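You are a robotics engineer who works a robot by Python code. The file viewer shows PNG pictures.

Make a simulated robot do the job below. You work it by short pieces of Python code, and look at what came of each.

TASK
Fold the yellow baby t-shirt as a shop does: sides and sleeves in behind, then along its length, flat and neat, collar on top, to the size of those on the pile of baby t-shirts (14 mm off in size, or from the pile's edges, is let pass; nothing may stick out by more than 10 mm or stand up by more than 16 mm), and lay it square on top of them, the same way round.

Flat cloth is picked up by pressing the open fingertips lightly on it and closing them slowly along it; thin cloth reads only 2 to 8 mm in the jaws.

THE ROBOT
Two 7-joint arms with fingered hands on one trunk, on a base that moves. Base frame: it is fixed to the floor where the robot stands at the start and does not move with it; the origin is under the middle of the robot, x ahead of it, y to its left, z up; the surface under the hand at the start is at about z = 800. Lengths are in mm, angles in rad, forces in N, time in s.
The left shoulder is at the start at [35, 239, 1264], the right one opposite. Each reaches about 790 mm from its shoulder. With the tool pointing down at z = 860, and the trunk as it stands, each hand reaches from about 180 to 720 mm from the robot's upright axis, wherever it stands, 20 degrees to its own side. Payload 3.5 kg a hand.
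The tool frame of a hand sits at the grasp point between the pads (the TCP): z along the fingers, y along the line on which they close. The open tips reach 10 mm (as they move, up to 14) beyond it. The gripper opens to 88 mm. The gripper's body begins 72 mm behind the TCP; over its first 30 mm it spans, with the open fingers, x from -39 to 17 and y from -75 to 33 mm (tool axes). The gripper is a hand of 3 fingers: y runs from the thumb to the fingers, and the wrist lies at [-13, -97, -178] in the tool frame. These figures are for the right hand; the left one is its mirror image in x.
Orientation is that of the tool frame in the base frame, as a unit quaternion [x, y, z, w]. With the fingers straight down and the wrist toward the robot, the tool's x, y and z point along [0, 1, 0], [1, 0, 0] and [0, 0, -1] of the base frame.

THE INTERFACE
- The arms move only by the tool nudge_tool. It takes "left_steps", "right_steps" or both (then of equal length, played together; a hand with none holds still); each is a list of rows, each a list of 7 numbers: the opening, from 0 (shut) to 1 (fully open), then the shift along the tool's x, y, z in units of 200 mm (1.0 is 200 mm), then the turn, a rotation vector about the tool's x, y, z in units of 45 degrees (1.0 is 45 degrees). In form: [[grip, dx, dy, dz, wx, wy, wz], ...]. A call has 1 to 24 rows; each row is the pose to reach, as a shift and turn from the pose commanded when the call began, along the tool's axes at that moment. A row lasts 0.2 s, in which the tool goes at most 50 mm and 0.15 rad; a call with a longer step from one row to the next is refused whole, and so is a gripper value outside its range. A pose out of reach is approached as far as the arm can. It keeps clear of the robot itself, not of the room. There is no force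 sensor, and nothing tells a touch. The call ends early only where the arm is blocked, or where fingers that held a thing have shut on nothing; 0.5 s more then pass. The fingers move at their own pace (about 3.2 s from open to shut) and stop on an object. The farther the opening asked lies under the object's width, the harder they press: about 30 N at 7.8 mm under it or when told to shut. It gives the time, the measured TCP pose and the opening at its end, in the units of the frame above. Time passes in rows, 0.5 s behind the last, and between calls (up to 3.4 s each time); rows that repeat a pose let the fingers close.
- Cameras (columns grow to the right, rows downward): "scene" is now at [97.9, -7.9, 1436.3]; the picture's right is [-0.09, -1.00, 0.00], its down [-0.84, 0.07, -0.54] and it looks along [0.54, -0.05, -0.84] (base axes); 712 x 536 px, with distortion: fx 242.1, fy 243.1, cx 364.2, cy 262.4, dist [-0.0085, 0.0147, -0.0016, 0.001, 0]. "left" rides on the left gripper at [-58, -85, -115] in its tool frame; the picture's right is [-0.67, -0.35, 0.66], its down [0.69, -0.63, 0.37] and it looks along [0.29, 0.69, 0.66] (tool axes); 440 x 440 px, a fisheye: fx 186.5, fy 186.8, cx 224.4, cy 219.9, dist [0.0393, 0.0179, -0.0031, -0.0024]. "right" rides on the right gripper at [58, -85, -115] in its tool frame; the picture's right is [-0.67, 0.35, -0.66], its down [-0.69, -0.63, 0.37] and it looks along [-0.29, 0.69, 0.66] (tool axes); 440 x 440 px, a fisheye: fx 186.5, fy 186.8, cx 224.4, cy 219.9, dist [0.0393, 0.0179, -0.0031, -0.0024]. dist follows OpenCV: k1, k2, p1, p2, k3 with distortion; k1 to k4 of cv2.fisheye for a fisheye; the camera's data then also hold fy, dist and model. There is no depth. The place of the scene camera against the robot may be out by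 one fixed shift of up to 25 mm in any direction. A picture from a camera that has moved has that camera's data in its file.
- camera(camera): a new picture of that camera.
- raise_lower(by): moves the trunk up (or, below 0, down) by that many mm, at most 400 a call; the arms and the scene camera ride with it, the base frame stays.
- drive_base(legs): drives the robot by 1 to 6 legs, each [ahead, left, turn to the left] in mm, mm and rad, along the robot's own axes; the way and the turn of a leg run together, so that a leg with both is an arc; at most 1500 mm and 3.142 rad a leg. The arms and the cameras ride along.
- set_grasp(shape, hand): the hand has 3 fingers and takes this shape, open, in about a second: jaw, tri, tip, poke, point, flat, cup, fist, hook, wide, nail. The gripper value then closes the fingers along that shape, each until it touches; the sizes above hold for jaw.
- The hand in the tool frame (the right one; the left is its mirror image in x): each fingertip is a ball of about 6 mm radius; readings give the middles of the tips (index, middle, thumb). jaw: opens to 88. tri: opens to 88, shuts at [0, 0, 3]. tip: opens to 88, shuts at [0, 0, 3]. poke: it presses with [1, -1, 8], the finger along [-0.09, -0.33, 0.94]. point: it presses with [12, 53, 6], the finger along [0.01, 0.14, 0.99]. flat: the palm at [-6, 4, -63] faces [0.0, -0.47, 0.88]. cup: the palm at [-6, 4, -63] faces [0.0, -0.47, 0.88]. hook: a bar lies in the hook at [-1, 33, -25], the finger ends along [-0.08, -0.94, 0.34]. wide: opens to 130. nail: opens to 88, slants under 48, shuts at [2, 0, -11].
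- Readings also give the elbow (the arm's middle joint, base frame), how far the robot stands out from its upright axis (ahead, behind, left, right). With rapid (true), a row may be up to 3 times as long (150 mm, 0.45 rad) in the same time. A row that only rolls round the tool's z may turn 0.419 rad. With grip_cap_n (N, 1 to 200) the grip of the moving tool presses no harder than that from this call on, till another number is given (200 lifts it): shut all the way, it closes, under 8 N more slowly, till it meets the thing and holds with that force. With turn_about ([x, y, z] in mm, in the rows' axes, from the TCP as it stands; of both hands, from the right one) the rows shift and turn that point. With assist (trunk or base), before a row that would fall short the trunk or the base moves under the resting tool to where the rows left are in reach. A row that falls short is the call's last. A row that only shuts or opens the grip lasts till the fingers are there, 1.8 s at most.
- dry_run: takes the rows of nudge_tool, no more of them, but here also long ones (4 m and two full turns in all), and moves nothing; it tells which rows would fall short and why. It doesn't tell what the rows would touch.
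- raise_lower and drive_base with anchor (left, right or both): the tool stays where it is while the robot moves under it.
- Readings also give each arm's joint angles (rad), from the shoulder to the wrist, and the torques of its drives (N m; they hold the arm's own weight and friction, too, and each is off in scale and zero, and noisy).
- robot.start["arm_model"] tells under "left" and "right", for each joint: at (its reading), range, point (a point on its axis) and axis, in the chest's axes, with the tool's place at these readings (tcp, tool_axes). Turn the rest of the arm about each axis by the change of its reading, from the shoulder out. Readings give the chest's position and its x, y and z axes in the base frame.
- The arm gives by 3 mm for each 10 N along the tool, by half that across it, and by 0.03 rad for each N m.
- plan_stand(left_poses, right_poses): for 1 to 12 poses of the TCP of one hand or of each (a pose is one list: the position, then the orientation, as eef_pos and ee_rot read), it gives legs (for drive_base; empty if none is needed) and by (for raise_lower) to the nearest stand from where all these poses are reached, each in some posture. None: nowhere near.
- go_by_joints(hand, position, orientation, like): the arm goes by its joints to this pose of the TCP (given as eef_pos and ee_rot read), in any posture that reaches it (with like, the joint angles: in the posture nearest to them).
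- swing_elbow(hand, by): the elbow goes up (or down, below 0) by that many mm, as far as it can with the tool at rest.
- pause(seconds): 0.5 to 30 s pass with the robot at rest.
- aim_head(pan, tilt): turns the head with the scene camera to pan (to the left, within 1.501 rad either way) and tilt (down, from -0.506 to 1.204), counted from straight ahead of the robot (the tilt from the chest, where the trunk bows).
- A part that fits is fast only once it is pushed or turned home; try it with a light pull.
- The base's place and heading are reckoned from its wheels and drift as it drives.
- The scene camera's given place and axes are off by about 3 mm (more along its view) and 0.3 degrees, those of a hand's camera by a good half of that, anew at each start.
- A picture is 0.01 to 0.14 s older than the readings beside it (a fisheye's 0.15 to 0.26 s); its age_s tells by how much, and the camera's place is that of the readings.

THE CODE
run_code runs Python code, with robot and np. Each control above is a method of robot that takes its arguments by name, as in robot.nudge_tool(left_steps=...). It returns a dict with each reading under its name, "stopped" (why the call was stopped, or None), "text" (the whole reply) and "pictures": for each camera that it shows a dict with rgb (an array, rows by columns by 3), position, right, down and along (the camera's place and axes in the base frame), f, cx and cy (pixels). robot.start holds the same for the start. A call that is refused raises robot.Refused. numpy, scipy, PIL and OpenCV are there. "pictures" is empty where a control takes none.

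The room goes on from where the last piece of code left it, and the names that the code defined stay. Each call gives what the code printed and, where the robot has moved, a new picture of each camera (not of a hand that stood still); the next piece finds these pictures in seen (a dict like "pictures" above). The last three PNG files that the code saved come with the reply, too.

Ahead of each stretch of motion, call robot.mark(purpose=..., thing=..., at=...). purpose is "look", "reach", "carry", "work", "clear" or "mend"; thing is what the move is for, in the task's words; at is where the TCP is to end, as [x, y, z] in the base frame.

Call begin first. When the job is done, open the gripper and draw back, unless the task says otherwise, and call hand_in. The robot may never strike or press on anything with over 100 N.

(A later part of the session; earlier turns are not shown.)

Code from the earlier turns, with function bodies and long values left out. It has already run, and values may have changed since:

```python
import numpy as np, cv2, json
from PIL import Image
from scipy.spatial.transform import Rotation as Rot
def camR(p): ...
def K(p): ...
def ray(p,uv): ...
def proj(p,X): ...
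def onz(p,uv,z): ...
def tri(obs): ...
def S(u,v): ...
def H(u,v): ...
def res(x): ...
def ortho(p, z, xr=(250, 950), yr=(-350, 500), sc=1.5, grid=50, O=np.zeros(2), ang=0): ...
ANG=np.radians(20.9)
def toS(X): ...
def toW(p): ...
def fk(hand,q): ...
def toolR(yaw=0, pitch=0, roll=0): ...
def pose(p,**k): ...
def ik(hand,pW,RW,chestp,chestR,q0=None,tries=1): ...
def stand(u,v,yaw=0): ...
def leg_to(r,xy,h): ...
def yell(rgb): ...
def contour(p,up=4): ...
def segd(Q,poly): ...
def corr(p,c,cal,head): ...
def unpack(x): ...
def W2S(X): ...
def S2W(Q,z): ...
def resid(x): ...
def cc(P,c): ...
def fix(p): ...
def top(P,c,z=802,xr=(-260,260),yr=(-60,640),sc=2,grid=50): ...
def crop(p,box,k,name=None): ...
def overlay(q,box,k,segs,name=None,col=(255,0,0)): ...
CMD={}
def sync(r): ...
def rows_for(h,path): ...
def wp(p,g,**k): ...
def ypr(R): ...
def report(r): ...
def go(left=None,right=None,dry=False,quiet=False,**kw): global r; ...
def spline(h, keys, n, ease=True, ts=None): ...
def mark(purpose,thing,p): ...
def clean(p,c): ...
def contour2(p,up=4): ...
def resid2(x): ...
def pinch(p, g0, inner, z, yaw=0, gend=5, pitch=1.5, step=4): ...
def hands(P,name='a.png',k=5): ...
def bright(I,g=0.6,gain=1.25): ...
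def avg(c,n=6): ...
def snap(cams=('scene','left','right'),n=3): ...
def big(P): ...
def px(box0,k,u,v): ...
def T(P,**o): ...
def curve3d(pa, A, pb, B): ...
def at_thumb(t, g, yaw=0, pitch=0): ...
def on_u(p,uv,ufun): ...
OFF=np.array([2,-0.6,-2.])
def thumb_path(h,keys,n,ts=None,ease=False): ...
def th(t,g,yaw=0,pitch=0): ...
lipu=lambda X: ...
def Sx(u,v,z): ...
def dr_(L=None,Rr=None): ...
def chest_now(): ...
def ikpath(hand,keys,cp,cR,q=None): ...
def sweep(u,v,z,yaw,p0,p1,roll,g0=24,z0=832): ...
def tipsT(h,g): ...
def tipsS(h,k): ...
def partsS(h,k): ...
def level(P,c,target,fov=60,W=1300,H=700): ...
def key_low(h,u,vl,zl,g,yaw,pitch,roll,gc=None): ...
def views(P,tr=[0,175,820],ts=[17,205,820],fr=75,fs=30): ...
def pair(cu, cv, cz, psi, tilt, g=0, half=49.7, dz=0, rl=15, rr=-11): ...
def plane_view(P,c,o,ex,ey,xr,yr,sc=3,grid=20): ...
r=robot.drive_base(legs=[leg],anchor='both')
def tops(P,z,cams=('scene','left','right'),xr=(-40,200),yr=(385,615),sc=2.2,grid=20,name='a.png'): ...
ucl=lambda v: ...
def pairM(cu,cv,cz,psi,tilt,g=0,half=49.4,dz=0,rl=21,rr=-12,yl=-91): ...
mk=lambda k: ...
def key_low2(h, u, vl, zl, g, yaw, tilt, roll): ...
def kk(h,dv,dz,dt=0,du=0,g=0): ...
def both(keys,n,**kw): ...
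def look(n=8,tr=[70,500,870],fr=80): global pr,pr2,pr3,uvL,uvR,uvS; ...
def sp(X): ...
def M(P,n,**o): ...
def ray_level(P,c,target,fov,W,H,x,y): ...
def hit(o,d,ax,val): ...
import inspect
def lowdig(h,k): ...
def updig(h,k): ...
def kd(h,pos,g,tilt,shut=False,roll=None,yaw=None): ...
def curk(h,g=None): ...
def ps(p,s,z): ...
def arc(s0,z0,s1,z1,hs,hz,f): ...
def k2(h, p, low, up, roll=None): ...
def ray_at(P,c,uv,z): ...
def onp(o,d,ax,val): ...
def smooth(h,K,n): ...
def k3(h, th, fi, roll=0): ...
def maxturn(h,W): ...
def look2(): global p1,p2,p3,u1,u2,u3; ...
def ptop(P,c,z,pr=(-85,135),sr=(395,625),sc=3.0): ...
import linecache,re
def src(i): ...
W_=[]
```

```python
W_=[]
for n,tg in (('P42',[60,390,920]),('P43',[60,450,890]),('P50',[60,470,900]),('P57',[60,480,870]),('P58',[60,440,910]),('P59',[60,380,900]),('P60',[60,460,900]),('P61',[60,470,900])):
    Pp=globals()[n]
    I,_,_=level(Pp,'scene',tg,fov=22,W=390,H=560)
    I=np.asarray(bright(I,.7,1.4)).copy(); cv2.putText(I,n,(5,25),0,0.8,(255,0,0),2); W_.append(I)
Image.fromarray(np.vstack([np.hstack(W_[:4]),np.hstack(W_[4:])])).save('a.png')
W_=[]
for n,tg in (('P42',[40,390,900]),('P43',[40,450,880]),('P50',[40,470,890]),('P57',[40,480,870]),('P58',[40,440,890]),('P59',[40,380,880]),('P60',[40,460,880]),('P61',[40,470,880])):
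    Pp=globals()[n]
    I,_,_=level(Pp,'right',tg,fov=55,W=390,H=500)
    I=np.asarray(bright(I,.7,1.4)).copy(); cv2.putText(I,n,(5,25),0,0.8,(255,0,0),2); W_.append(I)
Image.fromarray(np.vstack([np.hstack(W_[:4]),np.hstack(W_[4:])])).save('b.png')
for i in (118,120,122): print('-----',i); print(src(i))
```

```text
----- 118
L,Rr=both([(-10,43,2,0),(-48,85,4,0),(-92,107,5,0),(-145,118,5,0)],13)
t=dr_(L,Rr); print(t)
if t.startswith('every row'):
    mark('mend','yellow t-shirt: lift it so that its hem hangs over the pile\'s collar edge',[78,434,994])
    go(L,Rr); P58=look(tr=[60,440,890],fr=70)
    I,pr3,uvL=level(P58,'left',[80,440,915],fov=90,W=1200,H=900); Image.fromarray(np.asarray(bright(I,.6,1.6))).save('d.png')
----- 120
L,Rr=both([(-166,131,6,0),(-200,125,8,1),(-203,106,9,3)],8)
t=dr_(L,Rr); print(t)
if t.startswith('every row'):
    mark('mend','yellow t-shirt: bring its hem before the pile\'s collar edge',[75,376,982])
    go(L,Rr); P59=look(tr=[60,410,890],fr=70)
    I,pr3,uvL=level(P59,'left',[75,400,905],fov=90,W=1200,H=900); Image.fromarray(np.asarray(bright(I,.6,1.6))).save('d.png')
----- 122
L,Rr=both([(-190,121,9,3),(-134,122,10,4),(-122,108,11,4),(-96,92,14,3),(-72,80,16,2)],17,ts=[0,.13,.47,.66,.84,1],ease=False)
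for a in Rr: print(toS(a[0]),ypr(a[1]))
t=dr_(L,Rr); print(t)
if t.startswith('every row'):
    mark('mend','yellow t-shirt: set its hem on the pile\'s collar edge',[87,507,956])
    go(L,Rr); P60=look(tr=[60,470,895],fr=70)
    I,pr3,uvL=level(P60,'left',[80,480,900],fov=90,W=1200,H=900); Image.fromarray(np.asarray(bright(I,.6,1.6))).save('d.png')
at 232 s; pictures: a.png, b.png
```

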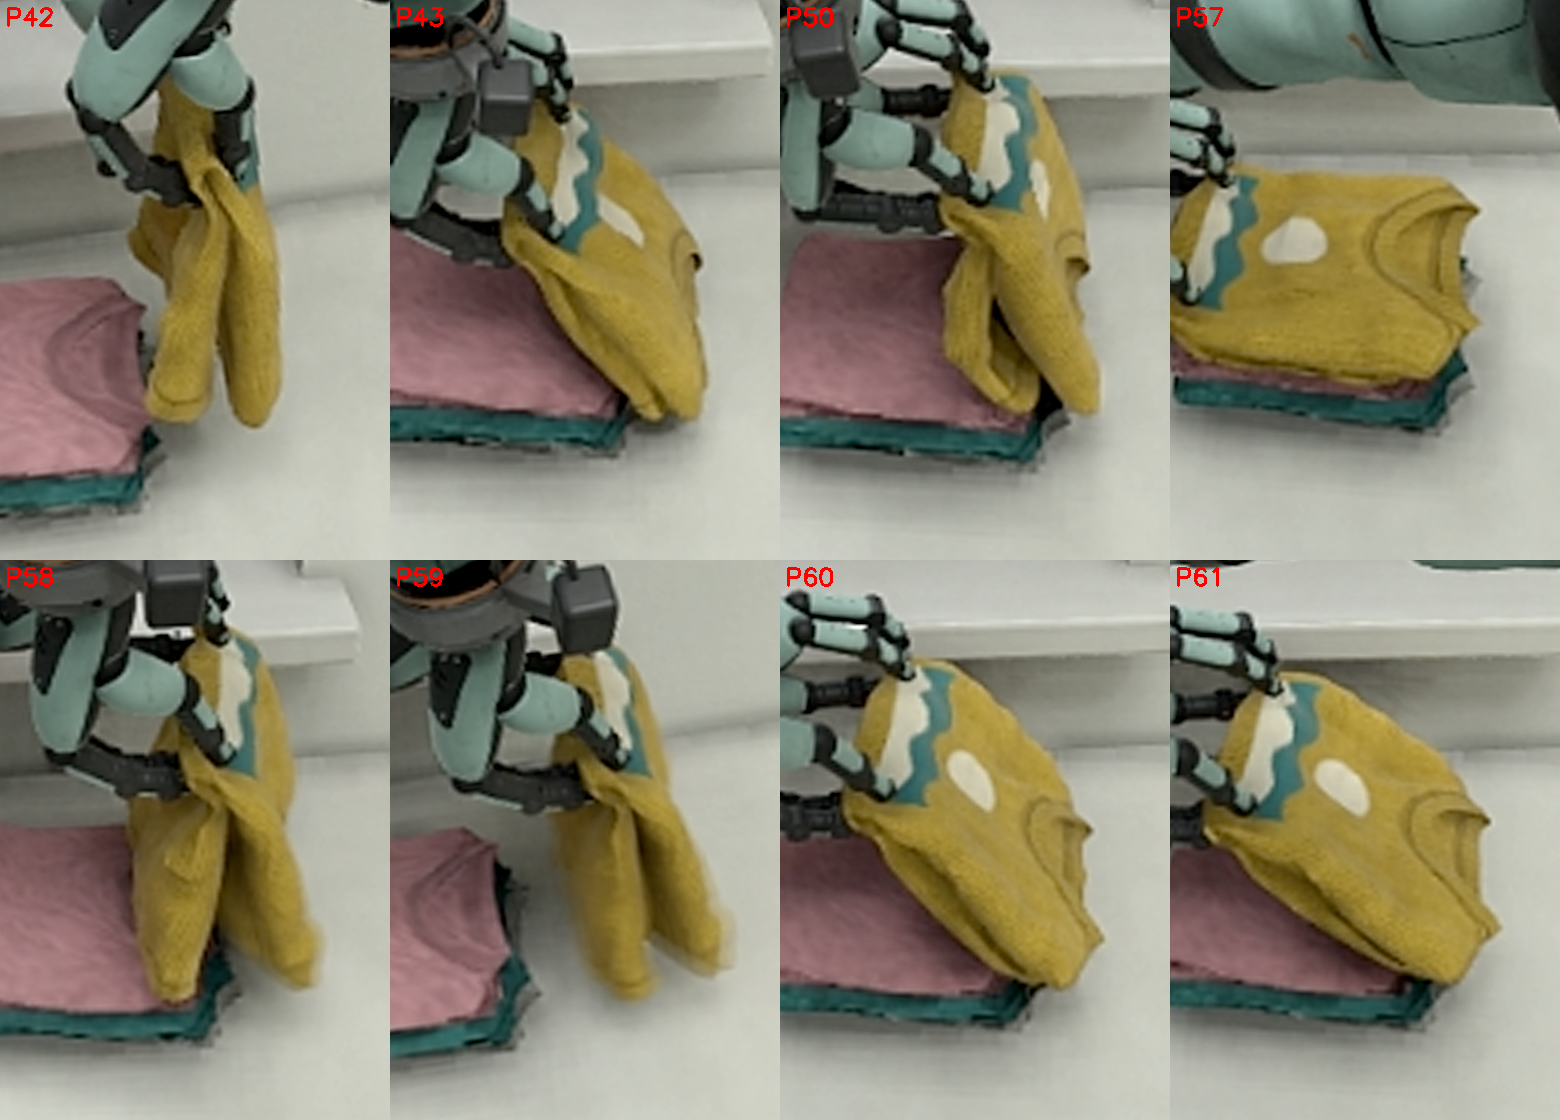

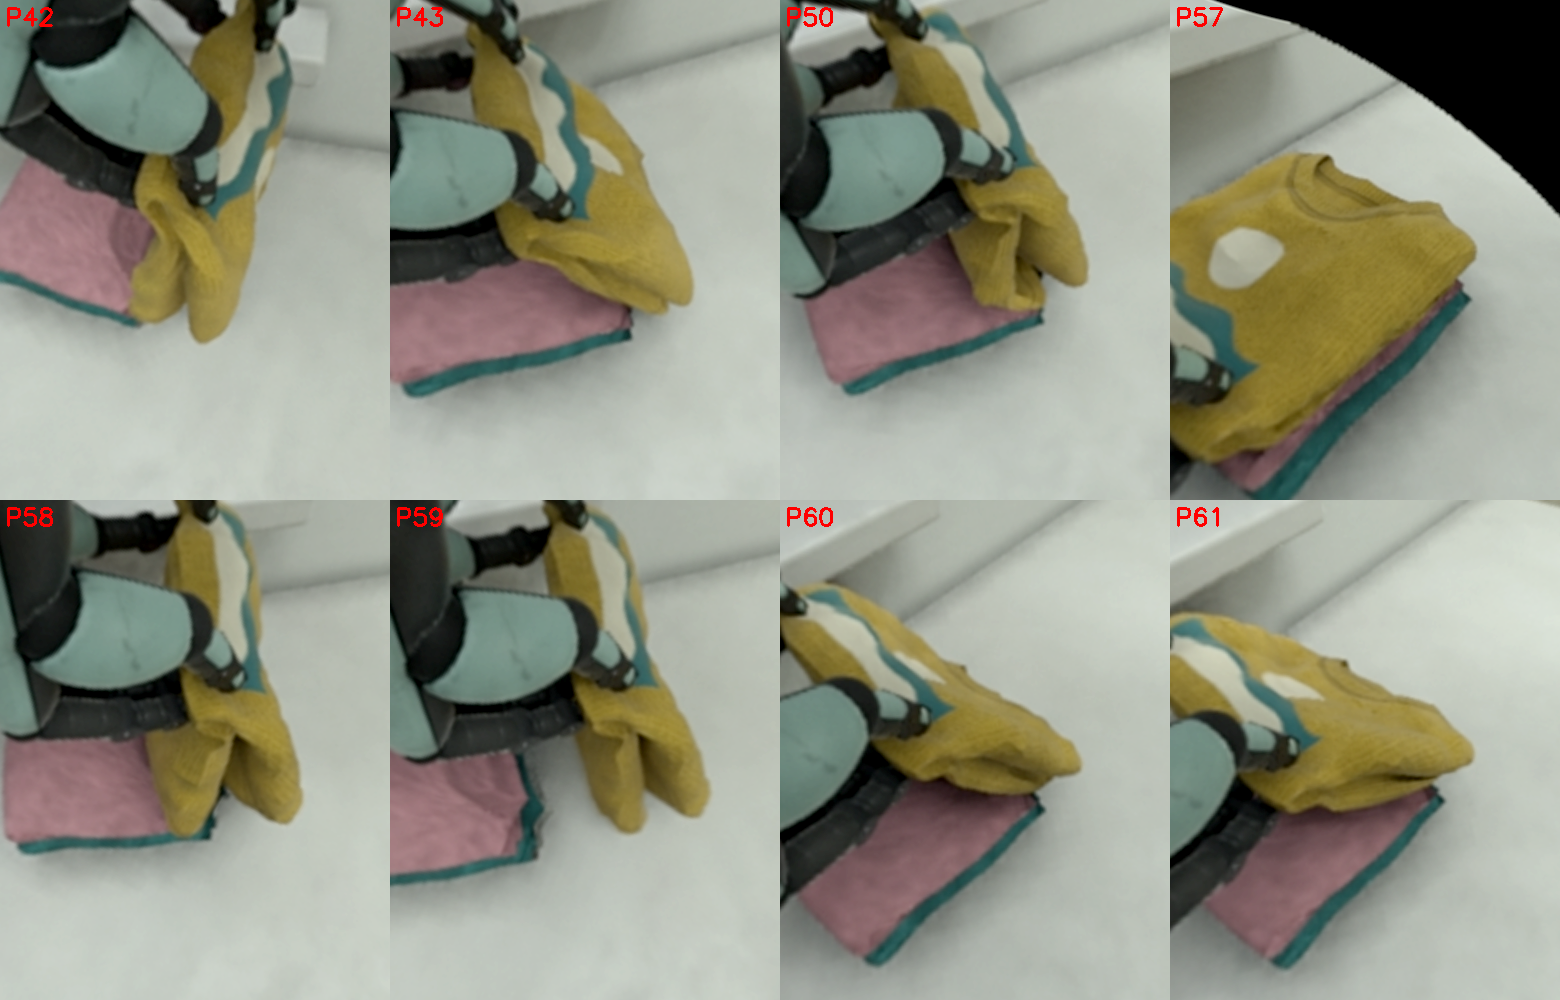

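```python
pl,pr_=76.,-17.
kLp=k2('left',pl,(614,853),(568,888),roll=21); kRp=k2('right',pr_,(614,853),(568,885))
print(np.round(kLp,1),np.round(kRp,1))
KLa=[(140,520,915,36,-95.6,12,14),(138,572,910,42,-95.6,25,19),(kLp[0],kLp[1]+3,kLp[2]+14,kLp[3],-95.6,33,21),kLp]
KRa=[(32,515,926,52,35,-6,-4),(38,572,916,46,70,-20,-10),(kRp[0],kRp[1]+3,kRp[2]+14,kRp[3],83,-30,-13),kRp]
ts=[0,.3,.64,.85,1]
L5=spline('left',KLa,18,ts=ts,ease=False); R5=spline('right',KRa,18,ts=ts,ease=False)
t=dr_(L5,R5); print(t,maxturn('right',R5),maxturn('left',L5))
for a,b in list(zip(L5,R5))[-8:]:
    print(sp(lowdig('left',list(toS(a[0]))+[a[2]]+list(ypr(a[1])))),sp(lowdig('right',list(toS(b[0]))+[b[2]]+list(ypr(b[1])))))
if t.startswith('every row') and maxturn('right',R5)<.149:
    mark('mend','yellow baby t-shirt (take it by the fold to lay its sleeves in again)',kRp[:3])
    go(L5,R5,grip_cap_n=12)
    P74=look()
    I2,p2,u2=level(P74,'right',[40,545,860],fov=90,W=1300,H=800); Image.fromarray(np.asarray(bright(I2,.55,1.6))).save('b.png')
```

```text
[138.8 580.4 873.   45.2 -95.6  37.7  21. ] [ 44.6 591.7 871.   43.3  84.5 -34.  -13. ]
every row is in reach 0.12081573264491982 0.04140592488548045
[ 76.3 605.4 897.4] [-14.4 593.3 905. ]
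[ 75.8 610.  894.2] [-15.9 600.7 900.4]
[ 75.6 614.1 887.6] [-16.5 608.3 891.6]
[ 75.6 617.2 879.1] [-16.6 614.7 880.7]
[ 75.7 618.6 870.9] [-16.7 618.  870.8]
[ 75.7 618.  864.5] [-17.  617.7 863.8]
[ 75.8 616.6 858.6] [-17.2 616.6 857.9]
[ 76. 614. 853.] [-17. 614. 853.]
["left joints allow a turn about the tool's z of: [2.269, -0.873]", "right joints allow a turn about the tool's z of: [0.873, -0.349]"]
t 237.1 stopped None chest z 1150.1
left S [139.1 581.9 872.7] cmd [138.8 580.4 873. ] ypr [-95.7  37.9  20.9] open 43.6 q [0.85, 0.39, -0.2, 0.99, 2.22, -1.43, -1.29]
    tips [[133.5, 557.0, 886.7], [146.7, 560.0, 890.9], [143.0, 602.3, 852.7]] tool [[-4.5, 28.6, 3.1], [9.6, 27.7, 2.1], [0.6, -28.7, 3.5]] tq [13.01, 4.85, 4.19, 5.3, 0.66, 0.31, -0.02]
right S [ 45.  591.7 871.2] cmd [ 44.6 591.7 871. ] ypr [ 84.4 -34.1 -12.9] open 43.9 q [1.78, 0.08, -1.65, 0.96, 2.01, -1.36, 0.03]
    tips [[42.1, 612.5, 852.5], [55.9, 613.4, 854.9], [42.8, 568.2, 885.1]] tool [[5.7, 27.4, 2.9], [-8.3, 27.9, 2.7], [0.3, -27.3, 1.6]] tq [14.88, 4.81, 3.61, -1.43, -0.06, -0.09, 0.0]
at 237 s; pictures: scene, right, left, c.png, d.png, b.png
```

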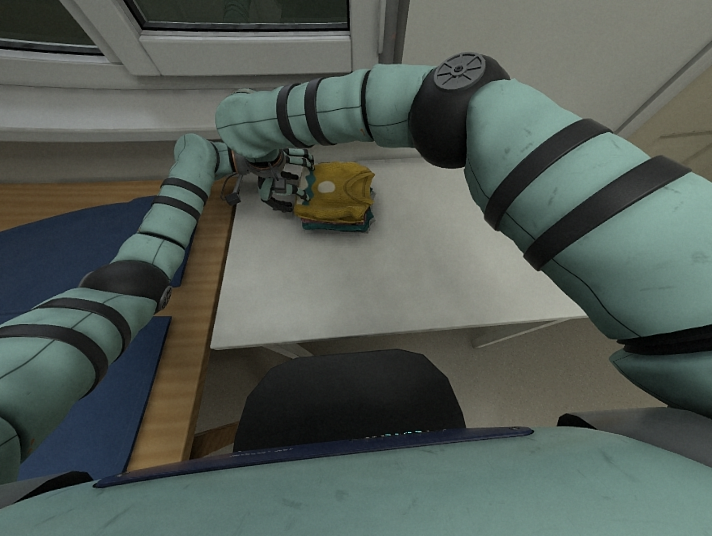

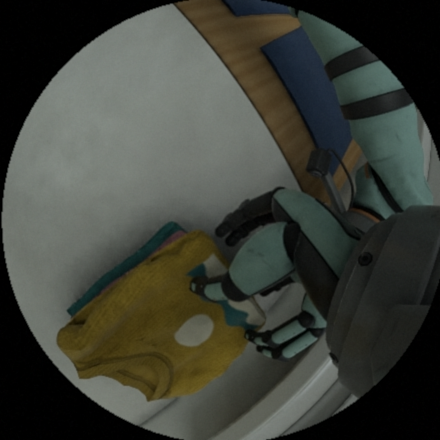

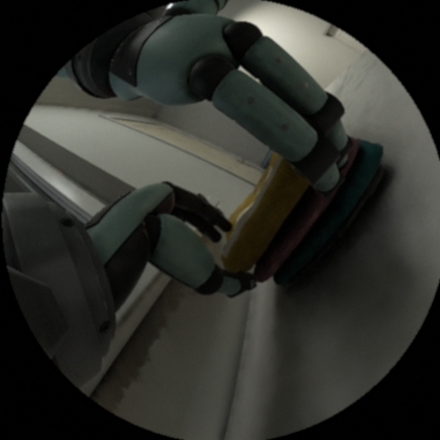

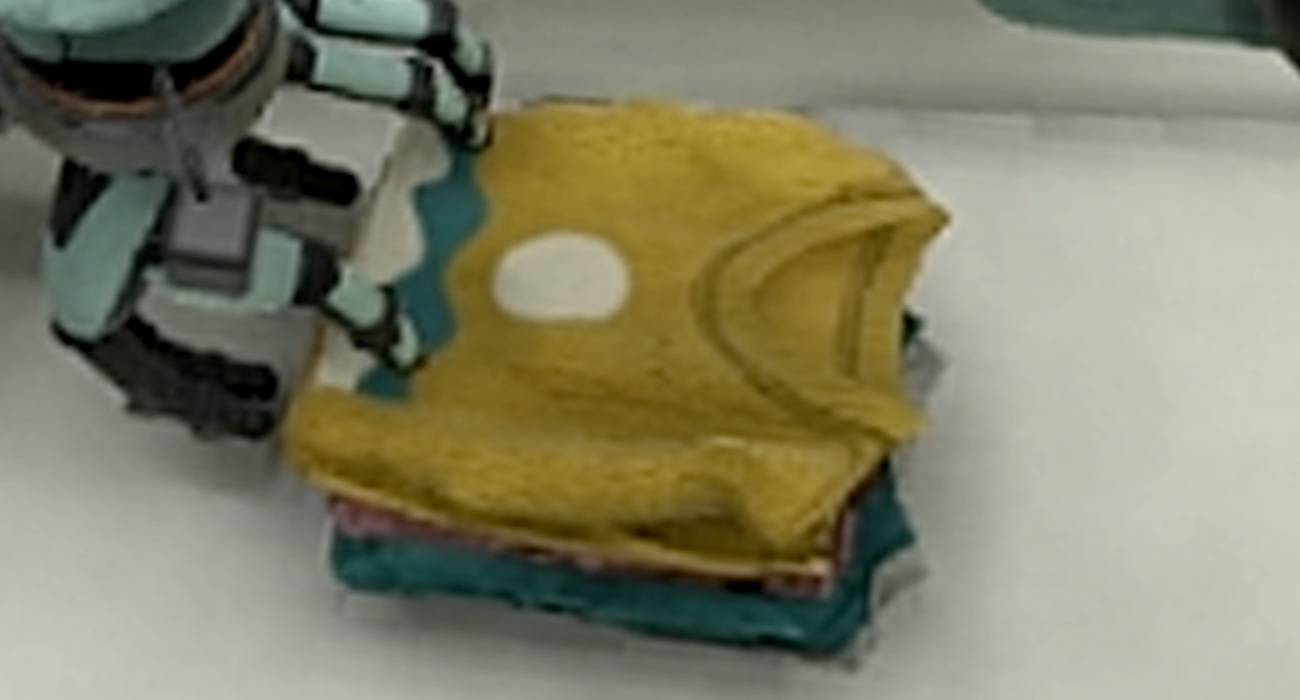

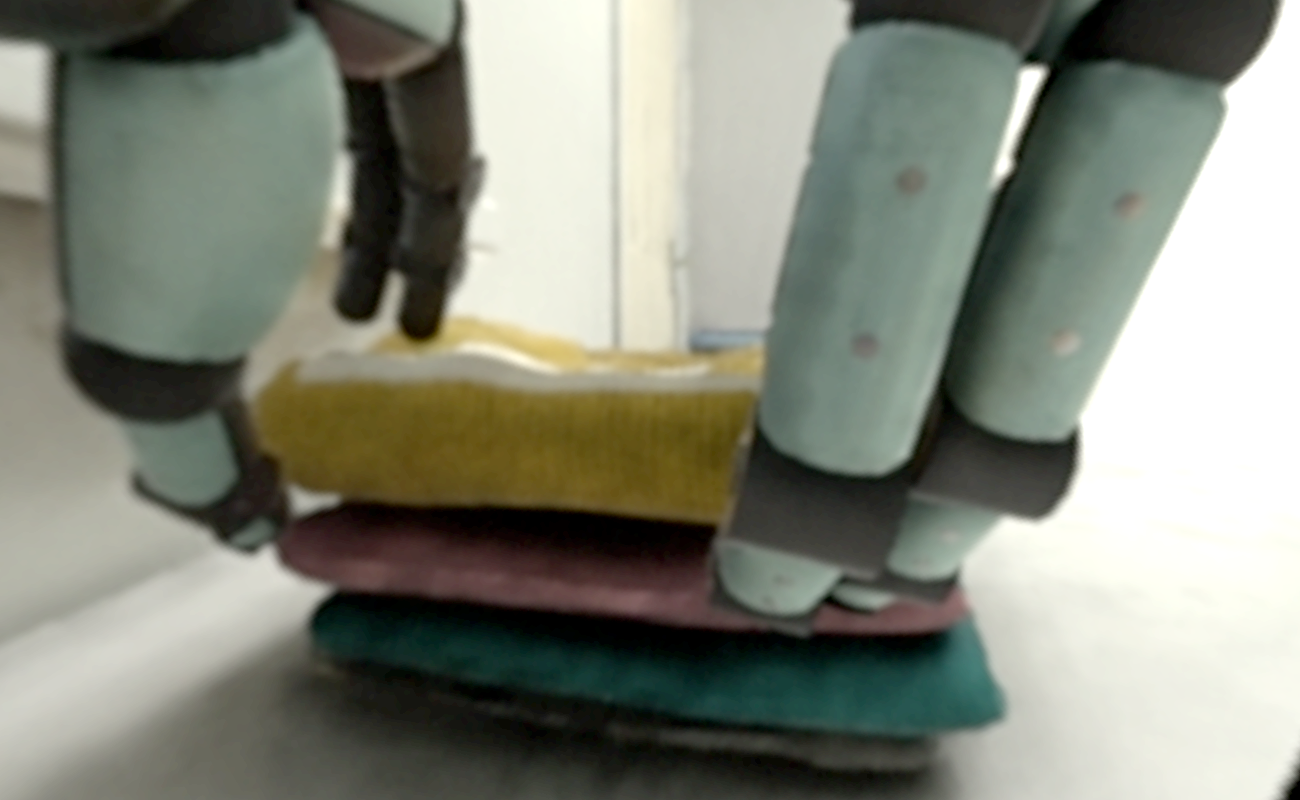

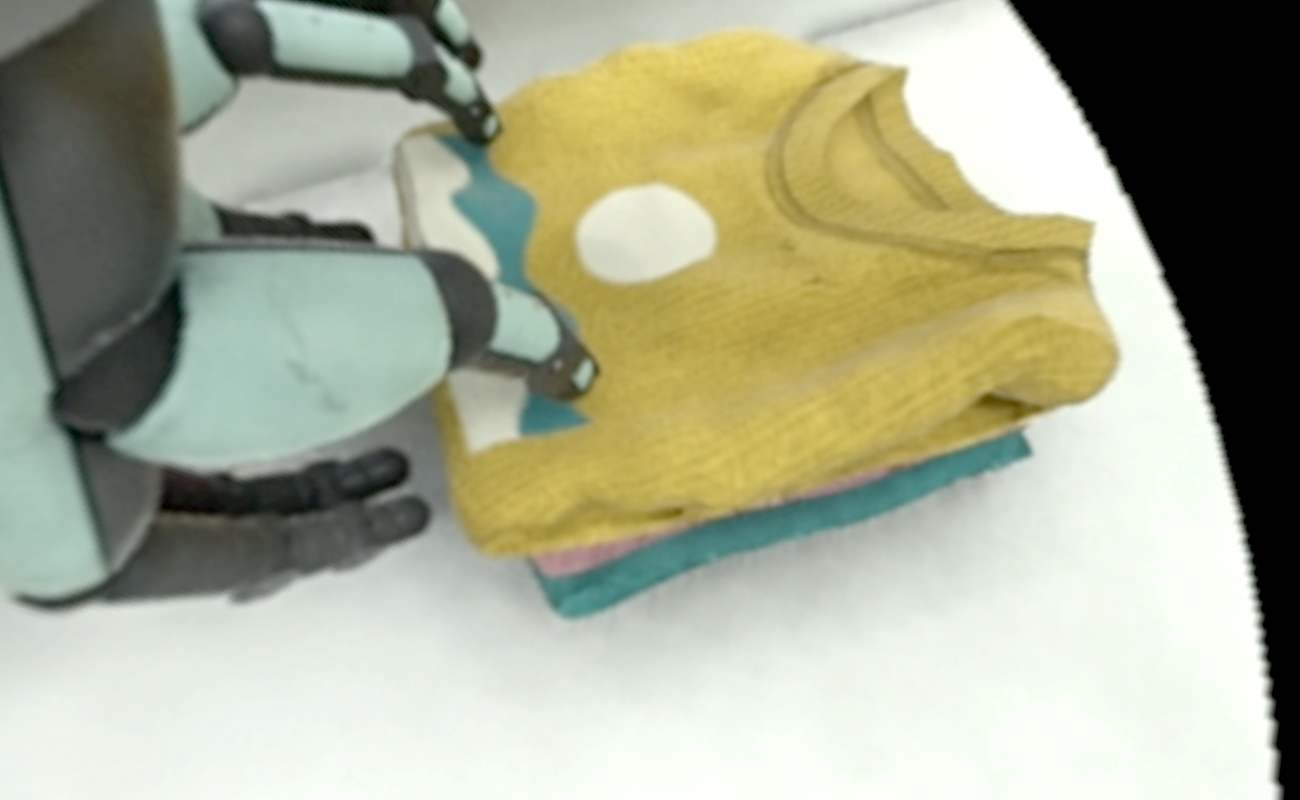

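```python
SL=[((607,851),(563,887)),((599,851),(556,887)),((592,852),(551,887)),((586,853),(548,886)),((583,856),(549,885)),((582,859),(553,883)),((582,861),(558,881)),((582,862),(563,879))]
SR=[((607,851),(562,884)),((599,851),(555,884)),((592,852),(550,884)),((586,853),(547,883)),((583,856),(548,883)),((582,859),(552,882)),((582,861),(557,880)),((582,862),(562,878))]
KL=[k2('left',pl,a,b,roll=21) for a,b in SL]; KR=[k2('right',pr_,a,b) for a,b in SR]
gl=kd('left',ps(pl,582.5,864),7.5,43,shut=True); gr=kd('right',ps(pr_,582.5,864),7.5,40,shut=True)
KL+=[gl]*4; KR+=[gr]*4
for a,b in zip(KL,KR): print(np.round(a,1),np.round(b,1))
L3=[mk(k) for k in KL]; R3=[mk(k) for k in KR]
t=dr_(L3,R3); print(t)
if t.startswith('every row'):
    mark('mend','yellow baby t-shirt (pinch the fold)',KR[-1][:3])
    go(L3,R3,grip_cap_n=12)
    P75=look()
```

```text
[138.2 574.5 871.4  44.2 -95.6  39.8  21. ] [ 43.9 585.3 869.4  43.1  84.5 -35.4 -13. ]
[137.4 567.1 871.4  43.5 -95.6  40.4  21. ] [ 43.1 577.9 869.4  42.3  84.5 -36.  -13. ]
[136.7 561.2 871.9  41.2 -95.6  40.9  21. ] [ 42.4 572.  869.9  40.   84.5 -36.4 -13. ]
[136.2 556.8 871.8  37.6 -95.6  41.5  21. ] [ 41.9 567.5 869.9  36.4  84.5 -36.6 -13. ]
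[136.1 555.7 872.9  32.  -95.6  41.   21. ] [ 41.8 566.5 871.4  31.4  84.5 -36.6 -13. ]
[136.2 557.2 873.4  25.  -95.6  40.3  21. ] [ 41.9 568.  872.4  25.   84.5 -36.2 -13. ]
[136.5 559.7 873.4  18.6 -95.6  40.7  21. ] [ 42.2 570.5 872.4  18.6  84.5 -35.8 -13. ]
[136.7 562.3 872.8  12.8 -95.6  42.9  21. ] [ 42.4 573.  871.9  12.8  84.5 -36.9 -13. ]
[137.  564.7 873.    0.  -95.6  43.   21. ] [ 42.7 576.1 872.6   0.   84.5 -40.  -13. ]
[137.  564.7 873.    0.  -95.6  43.   21. ] [ 42.7 576.1 872.6   0.   84.5 -40.  -13. ]
[137.  564.7 873.    0.  -95.6  43.   21. ] [ 42.7 576.1 872.6   0.   84.5 -40.  -13. ]
[137.  564.7 873.    0.  -95.6  43.   21. ] [ 42.7 576.1 872.6   0.   84.5 -40.  -13. ]
every row is in reach
["left joints allow a turn about the tool's z of: [0.873, -0.873]", "right joints allow a turn about the tool's z of: [0.698, -0.349]"]
t 239.9 stopped None chest z 1150.1
left S [137.3 565.9 873.2] cmd [137.  564.7 873. ] ypr [-95.9  43.1  21. ] open 0.0 q [0.85, 0.34, -0.17, 0.95, 2.26, -1.44, -1.34]
    tips [[132.3, 558.9, 872.5], [146.6, 561.2, 875.2], [139.4, 573.2, 861.5]] tool [[-6.0, 5.0, 3.7], [8.7, 4.1, 4.5], [0.0, -13.4, 3.7]] tq [13.06, 4.55, 3.91, 5.39, 0.63, 0.35, -0.01]
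right S [ 43.  575.9 873. ] cmd [ 42.7 576.1 872.6] ypr [ 84.4 -40.1 -13. ] open 0.0 q [1.79, 0.06, -1.67, 0.93, 2.05, -1.47, 0.05]
    tips [[38.3, 575.6, 867.9], [53.1, 575.2, 869.1], [42.0, 561.6, 879.6]] tool [[5.5, 2.7, 3.2], [-9.3, 2.8, 5.0], [0.5, -15.2, 4.1]] tq [15.6, 4.16, 3.5, -1.61, -0.04, -0.14, -0.06]
at 240 s; pictures: scene, right, left, b.png, c.png, d.png
```

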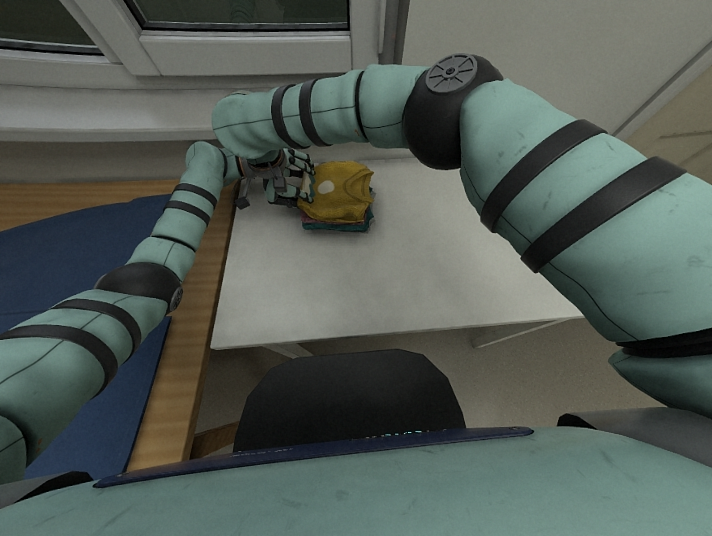

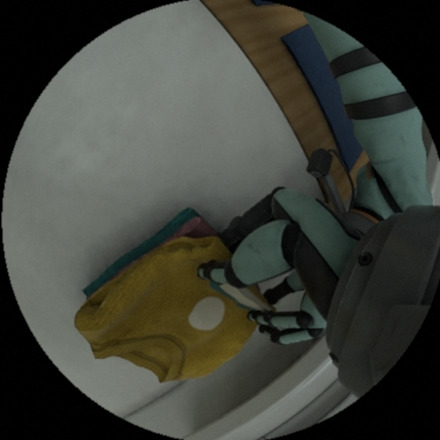

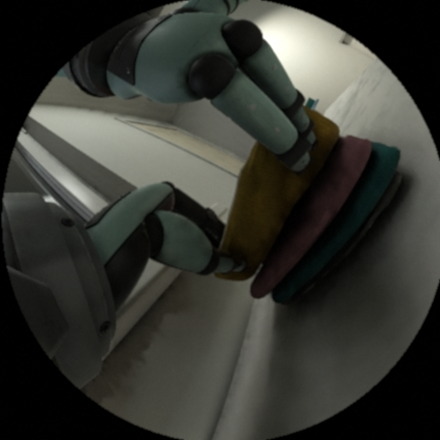

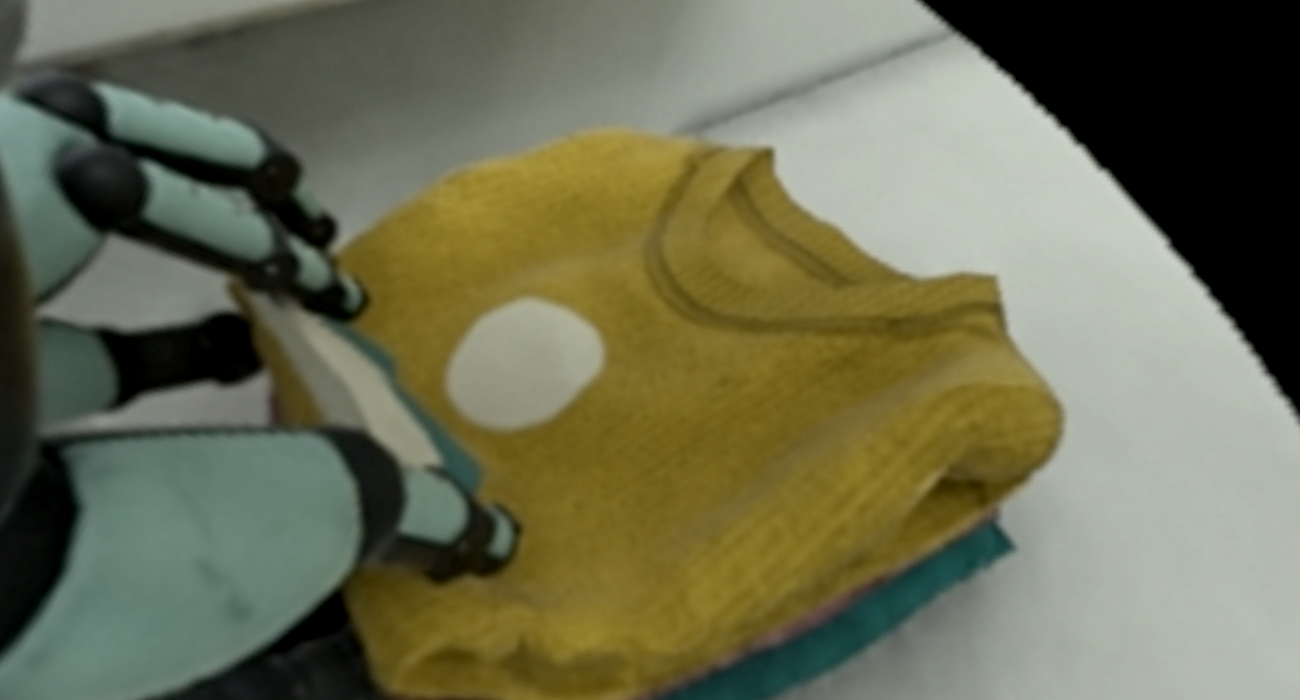

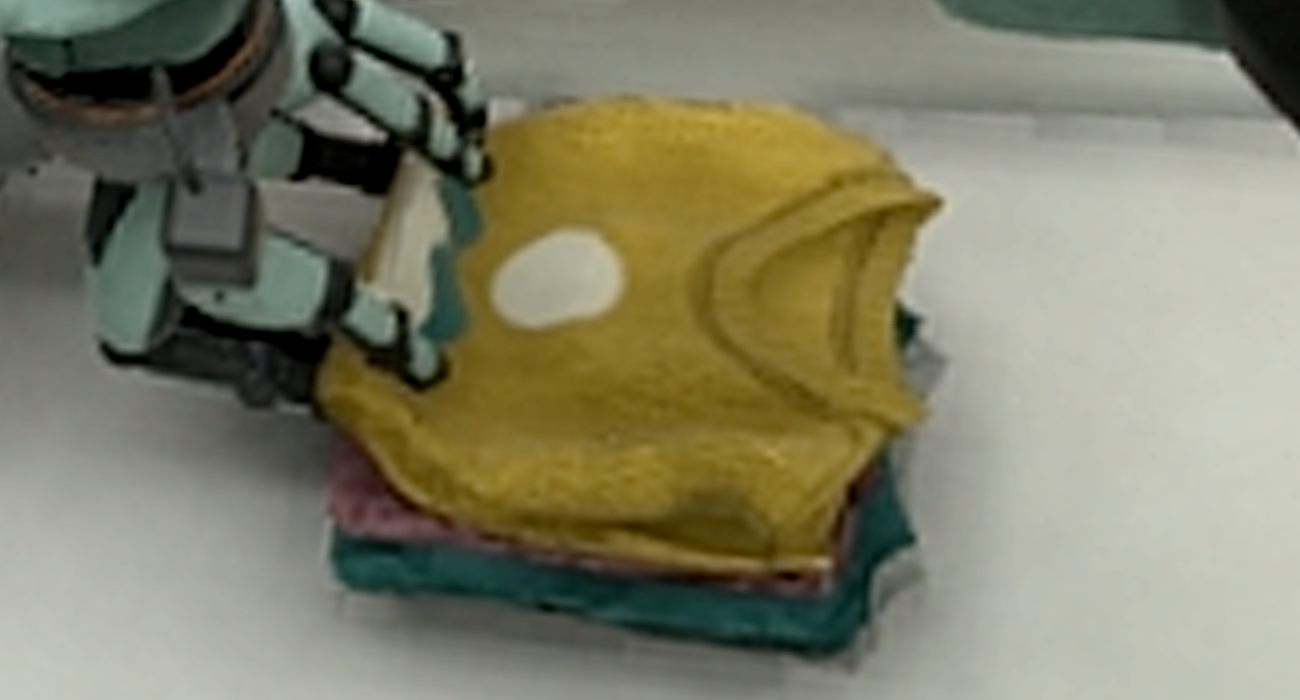

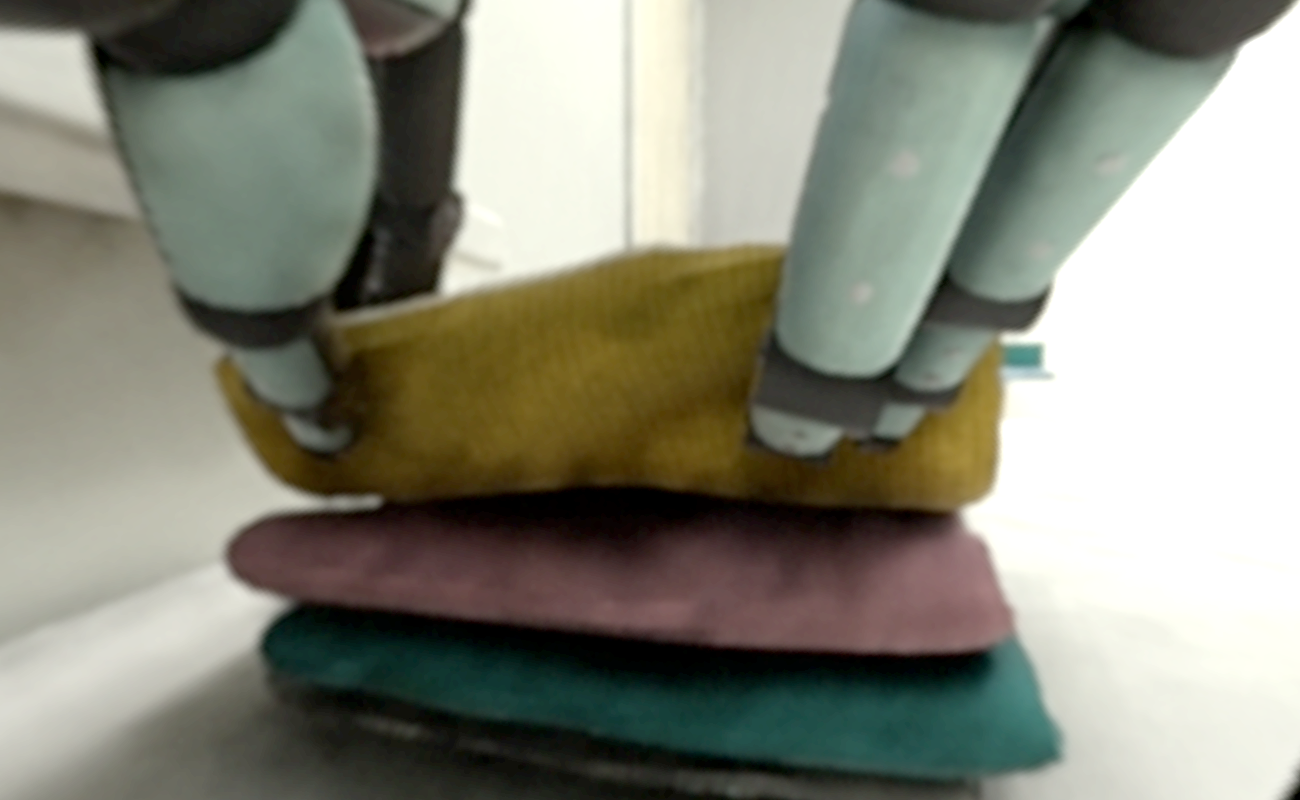

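```python
GL=np.array(curk('left')); GR=np.array(curk('right')); GC=(GL[:3]+GR[:3])/2
def pr2k(cu,cv,cz,dpsi=0,tilt=None,g=0,rl=None,rr=None):
    # tilt>0: pointing toward -v
    Rz=Rot.from_euler('z',dpsi,degrees=True).as_matrix(); C=np.array([cu,cv,cz],float)
    a=C+Rz@(GL[:3]-GC); b=C+Rz@(GR[:3]-GC)
    return (*a,g,GL[4]+dpsi,tilt+1,GL[6] if rl is None else rl),(*b,g,GR[4]+dpsi,-(tilt-1),GR[6] if rr is None else rr)
ks=[pr2k(88,557,918,0,40),pr2k(84,520,962,0,35),pr2k(80,480,999,0,26),pr2k(72,432,1023,2,15,rl=19),pr2k(47,378,1021,5,6,rl=17),pr2k(20,342,1000,7,0,rl=15)]
L5=spline('left',[k[0] for k in ks],22,ts=[0,.16,.34,.51,.68,.86,1]); R5=spline('right',[k[1] for k in ks],22,ts=[0,.16,.34,.51,.68,.86,1])
t=dr_(L5,R5); print(t,maxturn('right',R5),[round(np.linalg.norm(a[0]-b[0]),1) for a,b in zip(L5,R5)][::4])
if t.startswith('every row'):
    mark('mend','yellow baby t-shirt (carry it back over the table)',[20,342,1000])
    go(L5,R5,grip_cap_n=12)
    P76=snap(n=6)
    I,_,_=level(P76,'scene',[50,420,900],fov=50,W=1300,H=900); Image.fromarray(np.asarray(bright(I,.6,1.5))).save('c.png')
```

```text
every row is in reach 0.07255475057635766 [np.float64(94.9), np.float64(94.9), np.float64(94.9), np.float64(94.9), np.float64(94.9), np.float64(94.9)]
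["left joints allow a turn about the tool's z of: [0.698, -1.396]", "right joints allow a turn about the tool's z of: [2.094, -1.571]"]
t 245.5 stopped None chest z 1150.1
left S [  67.1  343.  1000.7] cmd [  67.5  342.1 1000.2] ypr [-88.6   1.   15.3] open 0.0 q [1.48, 0.22, -0.85, 1.24, 1.6, -1.39, -0.06]
    tips [[65.2, 336.5, 996.0], [79.3, 338.4, 999.9], [68.4, 352.9, 996.8]] tool [[-3.2, 6.4, 4.1], [11.4, 4.9, 4.0], [0.5, -9.9, 4.0]] tq [14.25, 3.09, 6.65, 2.59, 0.11, 0.32, -0.01]
right S [ -28.1  341.7 1000.2] cmd [-27.5 341.9 999.8] ypr [ 91.4   1.1 -13.1] open 0.0 q [1.45, 1.4, -1.23, 2.1, 2.18, -0.94, -0.51]
    tips [[-32.8, 344.4, 995.9], [-18.7, 346.1, 997.4], [-27.8, 328.8, 995.9]] tool [[5.5, 2.7, 3.2], [-8.6, 4.1, 5.0], [0.9, -13.0, 4.0]] tq [10.02, 4.34, 4.64, -0.68, 0.16, 0.27, -0.04]
at 246 s; pictures: scene, right, left, c.png
```

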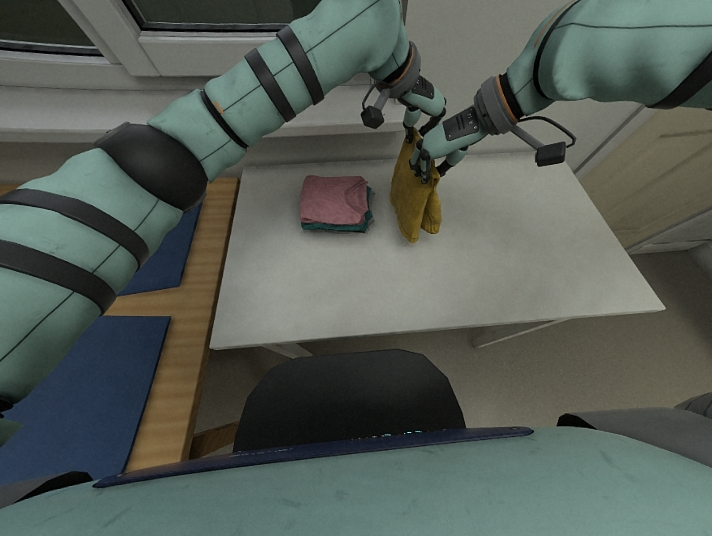

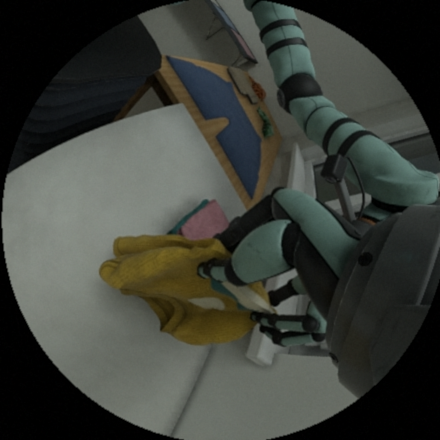

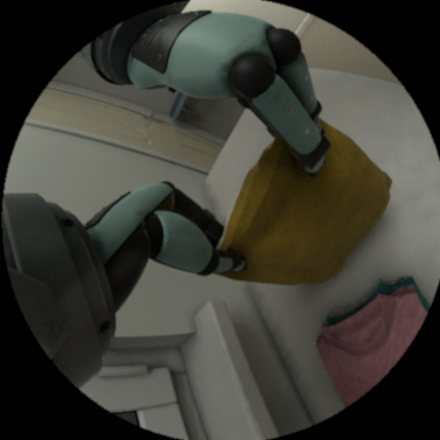

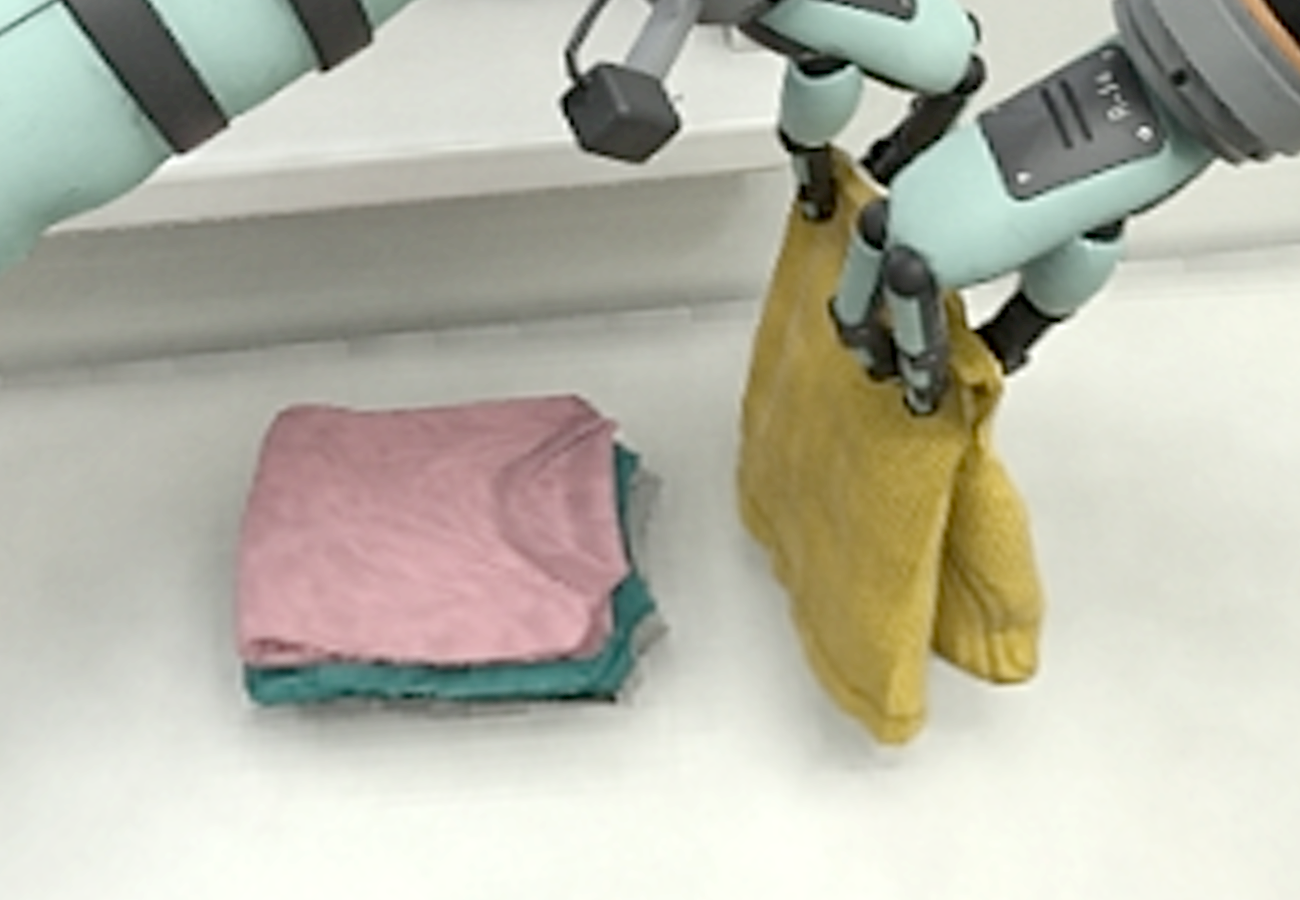

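```python
print(toS(np.r_[r['robot x, y, heading'][:2],0]),r['robot x, y, heading'])
leg=leg_to(r,toW([-494,152]),0.365); print(leg)
mark('mend','yellow baby t-shirt (base steps back to the folding place under the held shirt)',[20,342,1000])
r=robot.drive_base(legs=[leg],anchor='both'); print([l for l in r['text'].split('\n') if not l.startswith(('left_','right_'))])
sync(r); CMD['left'][2]=0; CMD['right'][2]=0
report(r); print(toS(np.r_[r['robot x, y, heading'][:2],0]))
P77=snap(n=6)
I,p1,u1=level(P77,'scene',[30,380,880],fov=50,W=1300,H=900); Image.fromarray(np.asarray(bright(I,.6,1.5))).save('c.png')
I,p2,u2=level(P77,'right',[20,340,880],fov=80,W=1100,H=900); Image.fromarray(np.asarray(bright(I,.6,1.5))).save('b.png')
```

```text
[-469.4  496.     0. ] [62.9, 92.4, 0.362]
[-24.211178983799556, -343.9989173296388, 0.0030000000000000027]
['time_s: 253.5', 'trunk travel left (down, up): [-226.0, 228.0]', 'robot x, y, heading: [159.5, -241.3, 0.356]', 'stands out: [580.0, 230.0, 510.0, 300.0]', 'chest position: [174.6, -234.0, 1149.2]', 'chest axes: [[0.9274, 0.3459, -0.1423], [-0.3496, 0.9369, -0.0013], [0.1328, 0.051, 0.9898]]', 'head pan, tilt: [-0.087, 0.962]']
t 253.5 stopped None chest z 1149.2
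left S [  65.9  338.2 1000.7] cmd [  65.9  338.2 1000.7] ypr [-88.8   1.   14.8] open 0.0 q [1.08, 0.97, -0.55, 1.58, 2.12, -1.58, -0.48]
    tips [[64.0, 331.6, 996.0], [78.0, 333.5, 999.8], [67.2, 348.0, 996.8]] tool [[-3.2, 6.4, 4.1], [11.4, 4.9, 4.0], [0.5, -9.9, 4.0]] tq [12.77, 6.64, 7.09, 2.45, 0.22, 0.36, 0.0]
right S [ -28.9  337.2 1000.1] cmd [ -28.9  337.2 1000.1] ypr [ 91.3   0.9 -13.2] open 0.0 q [1.83, 0.33, -1.38, 1.4, 1.83, -0.93, 0.06]
    tips [[-33.6, 339.9, 995.8], [-19.5, 341.6, 997.3], [-28.6, 324.3, 995.8]] tool [[5.5, 2.7, 3.2], [-8.6, 4.1, 5.0], [0.9, -13.0, 4.0]] tq [14.41, 4.76, 5.21, -0.81, -0.08, 0.29, 0.04]
[-498.1  149.8    0. ]
at 254 s; pictures: scene, right, left, c.png, b.png
```

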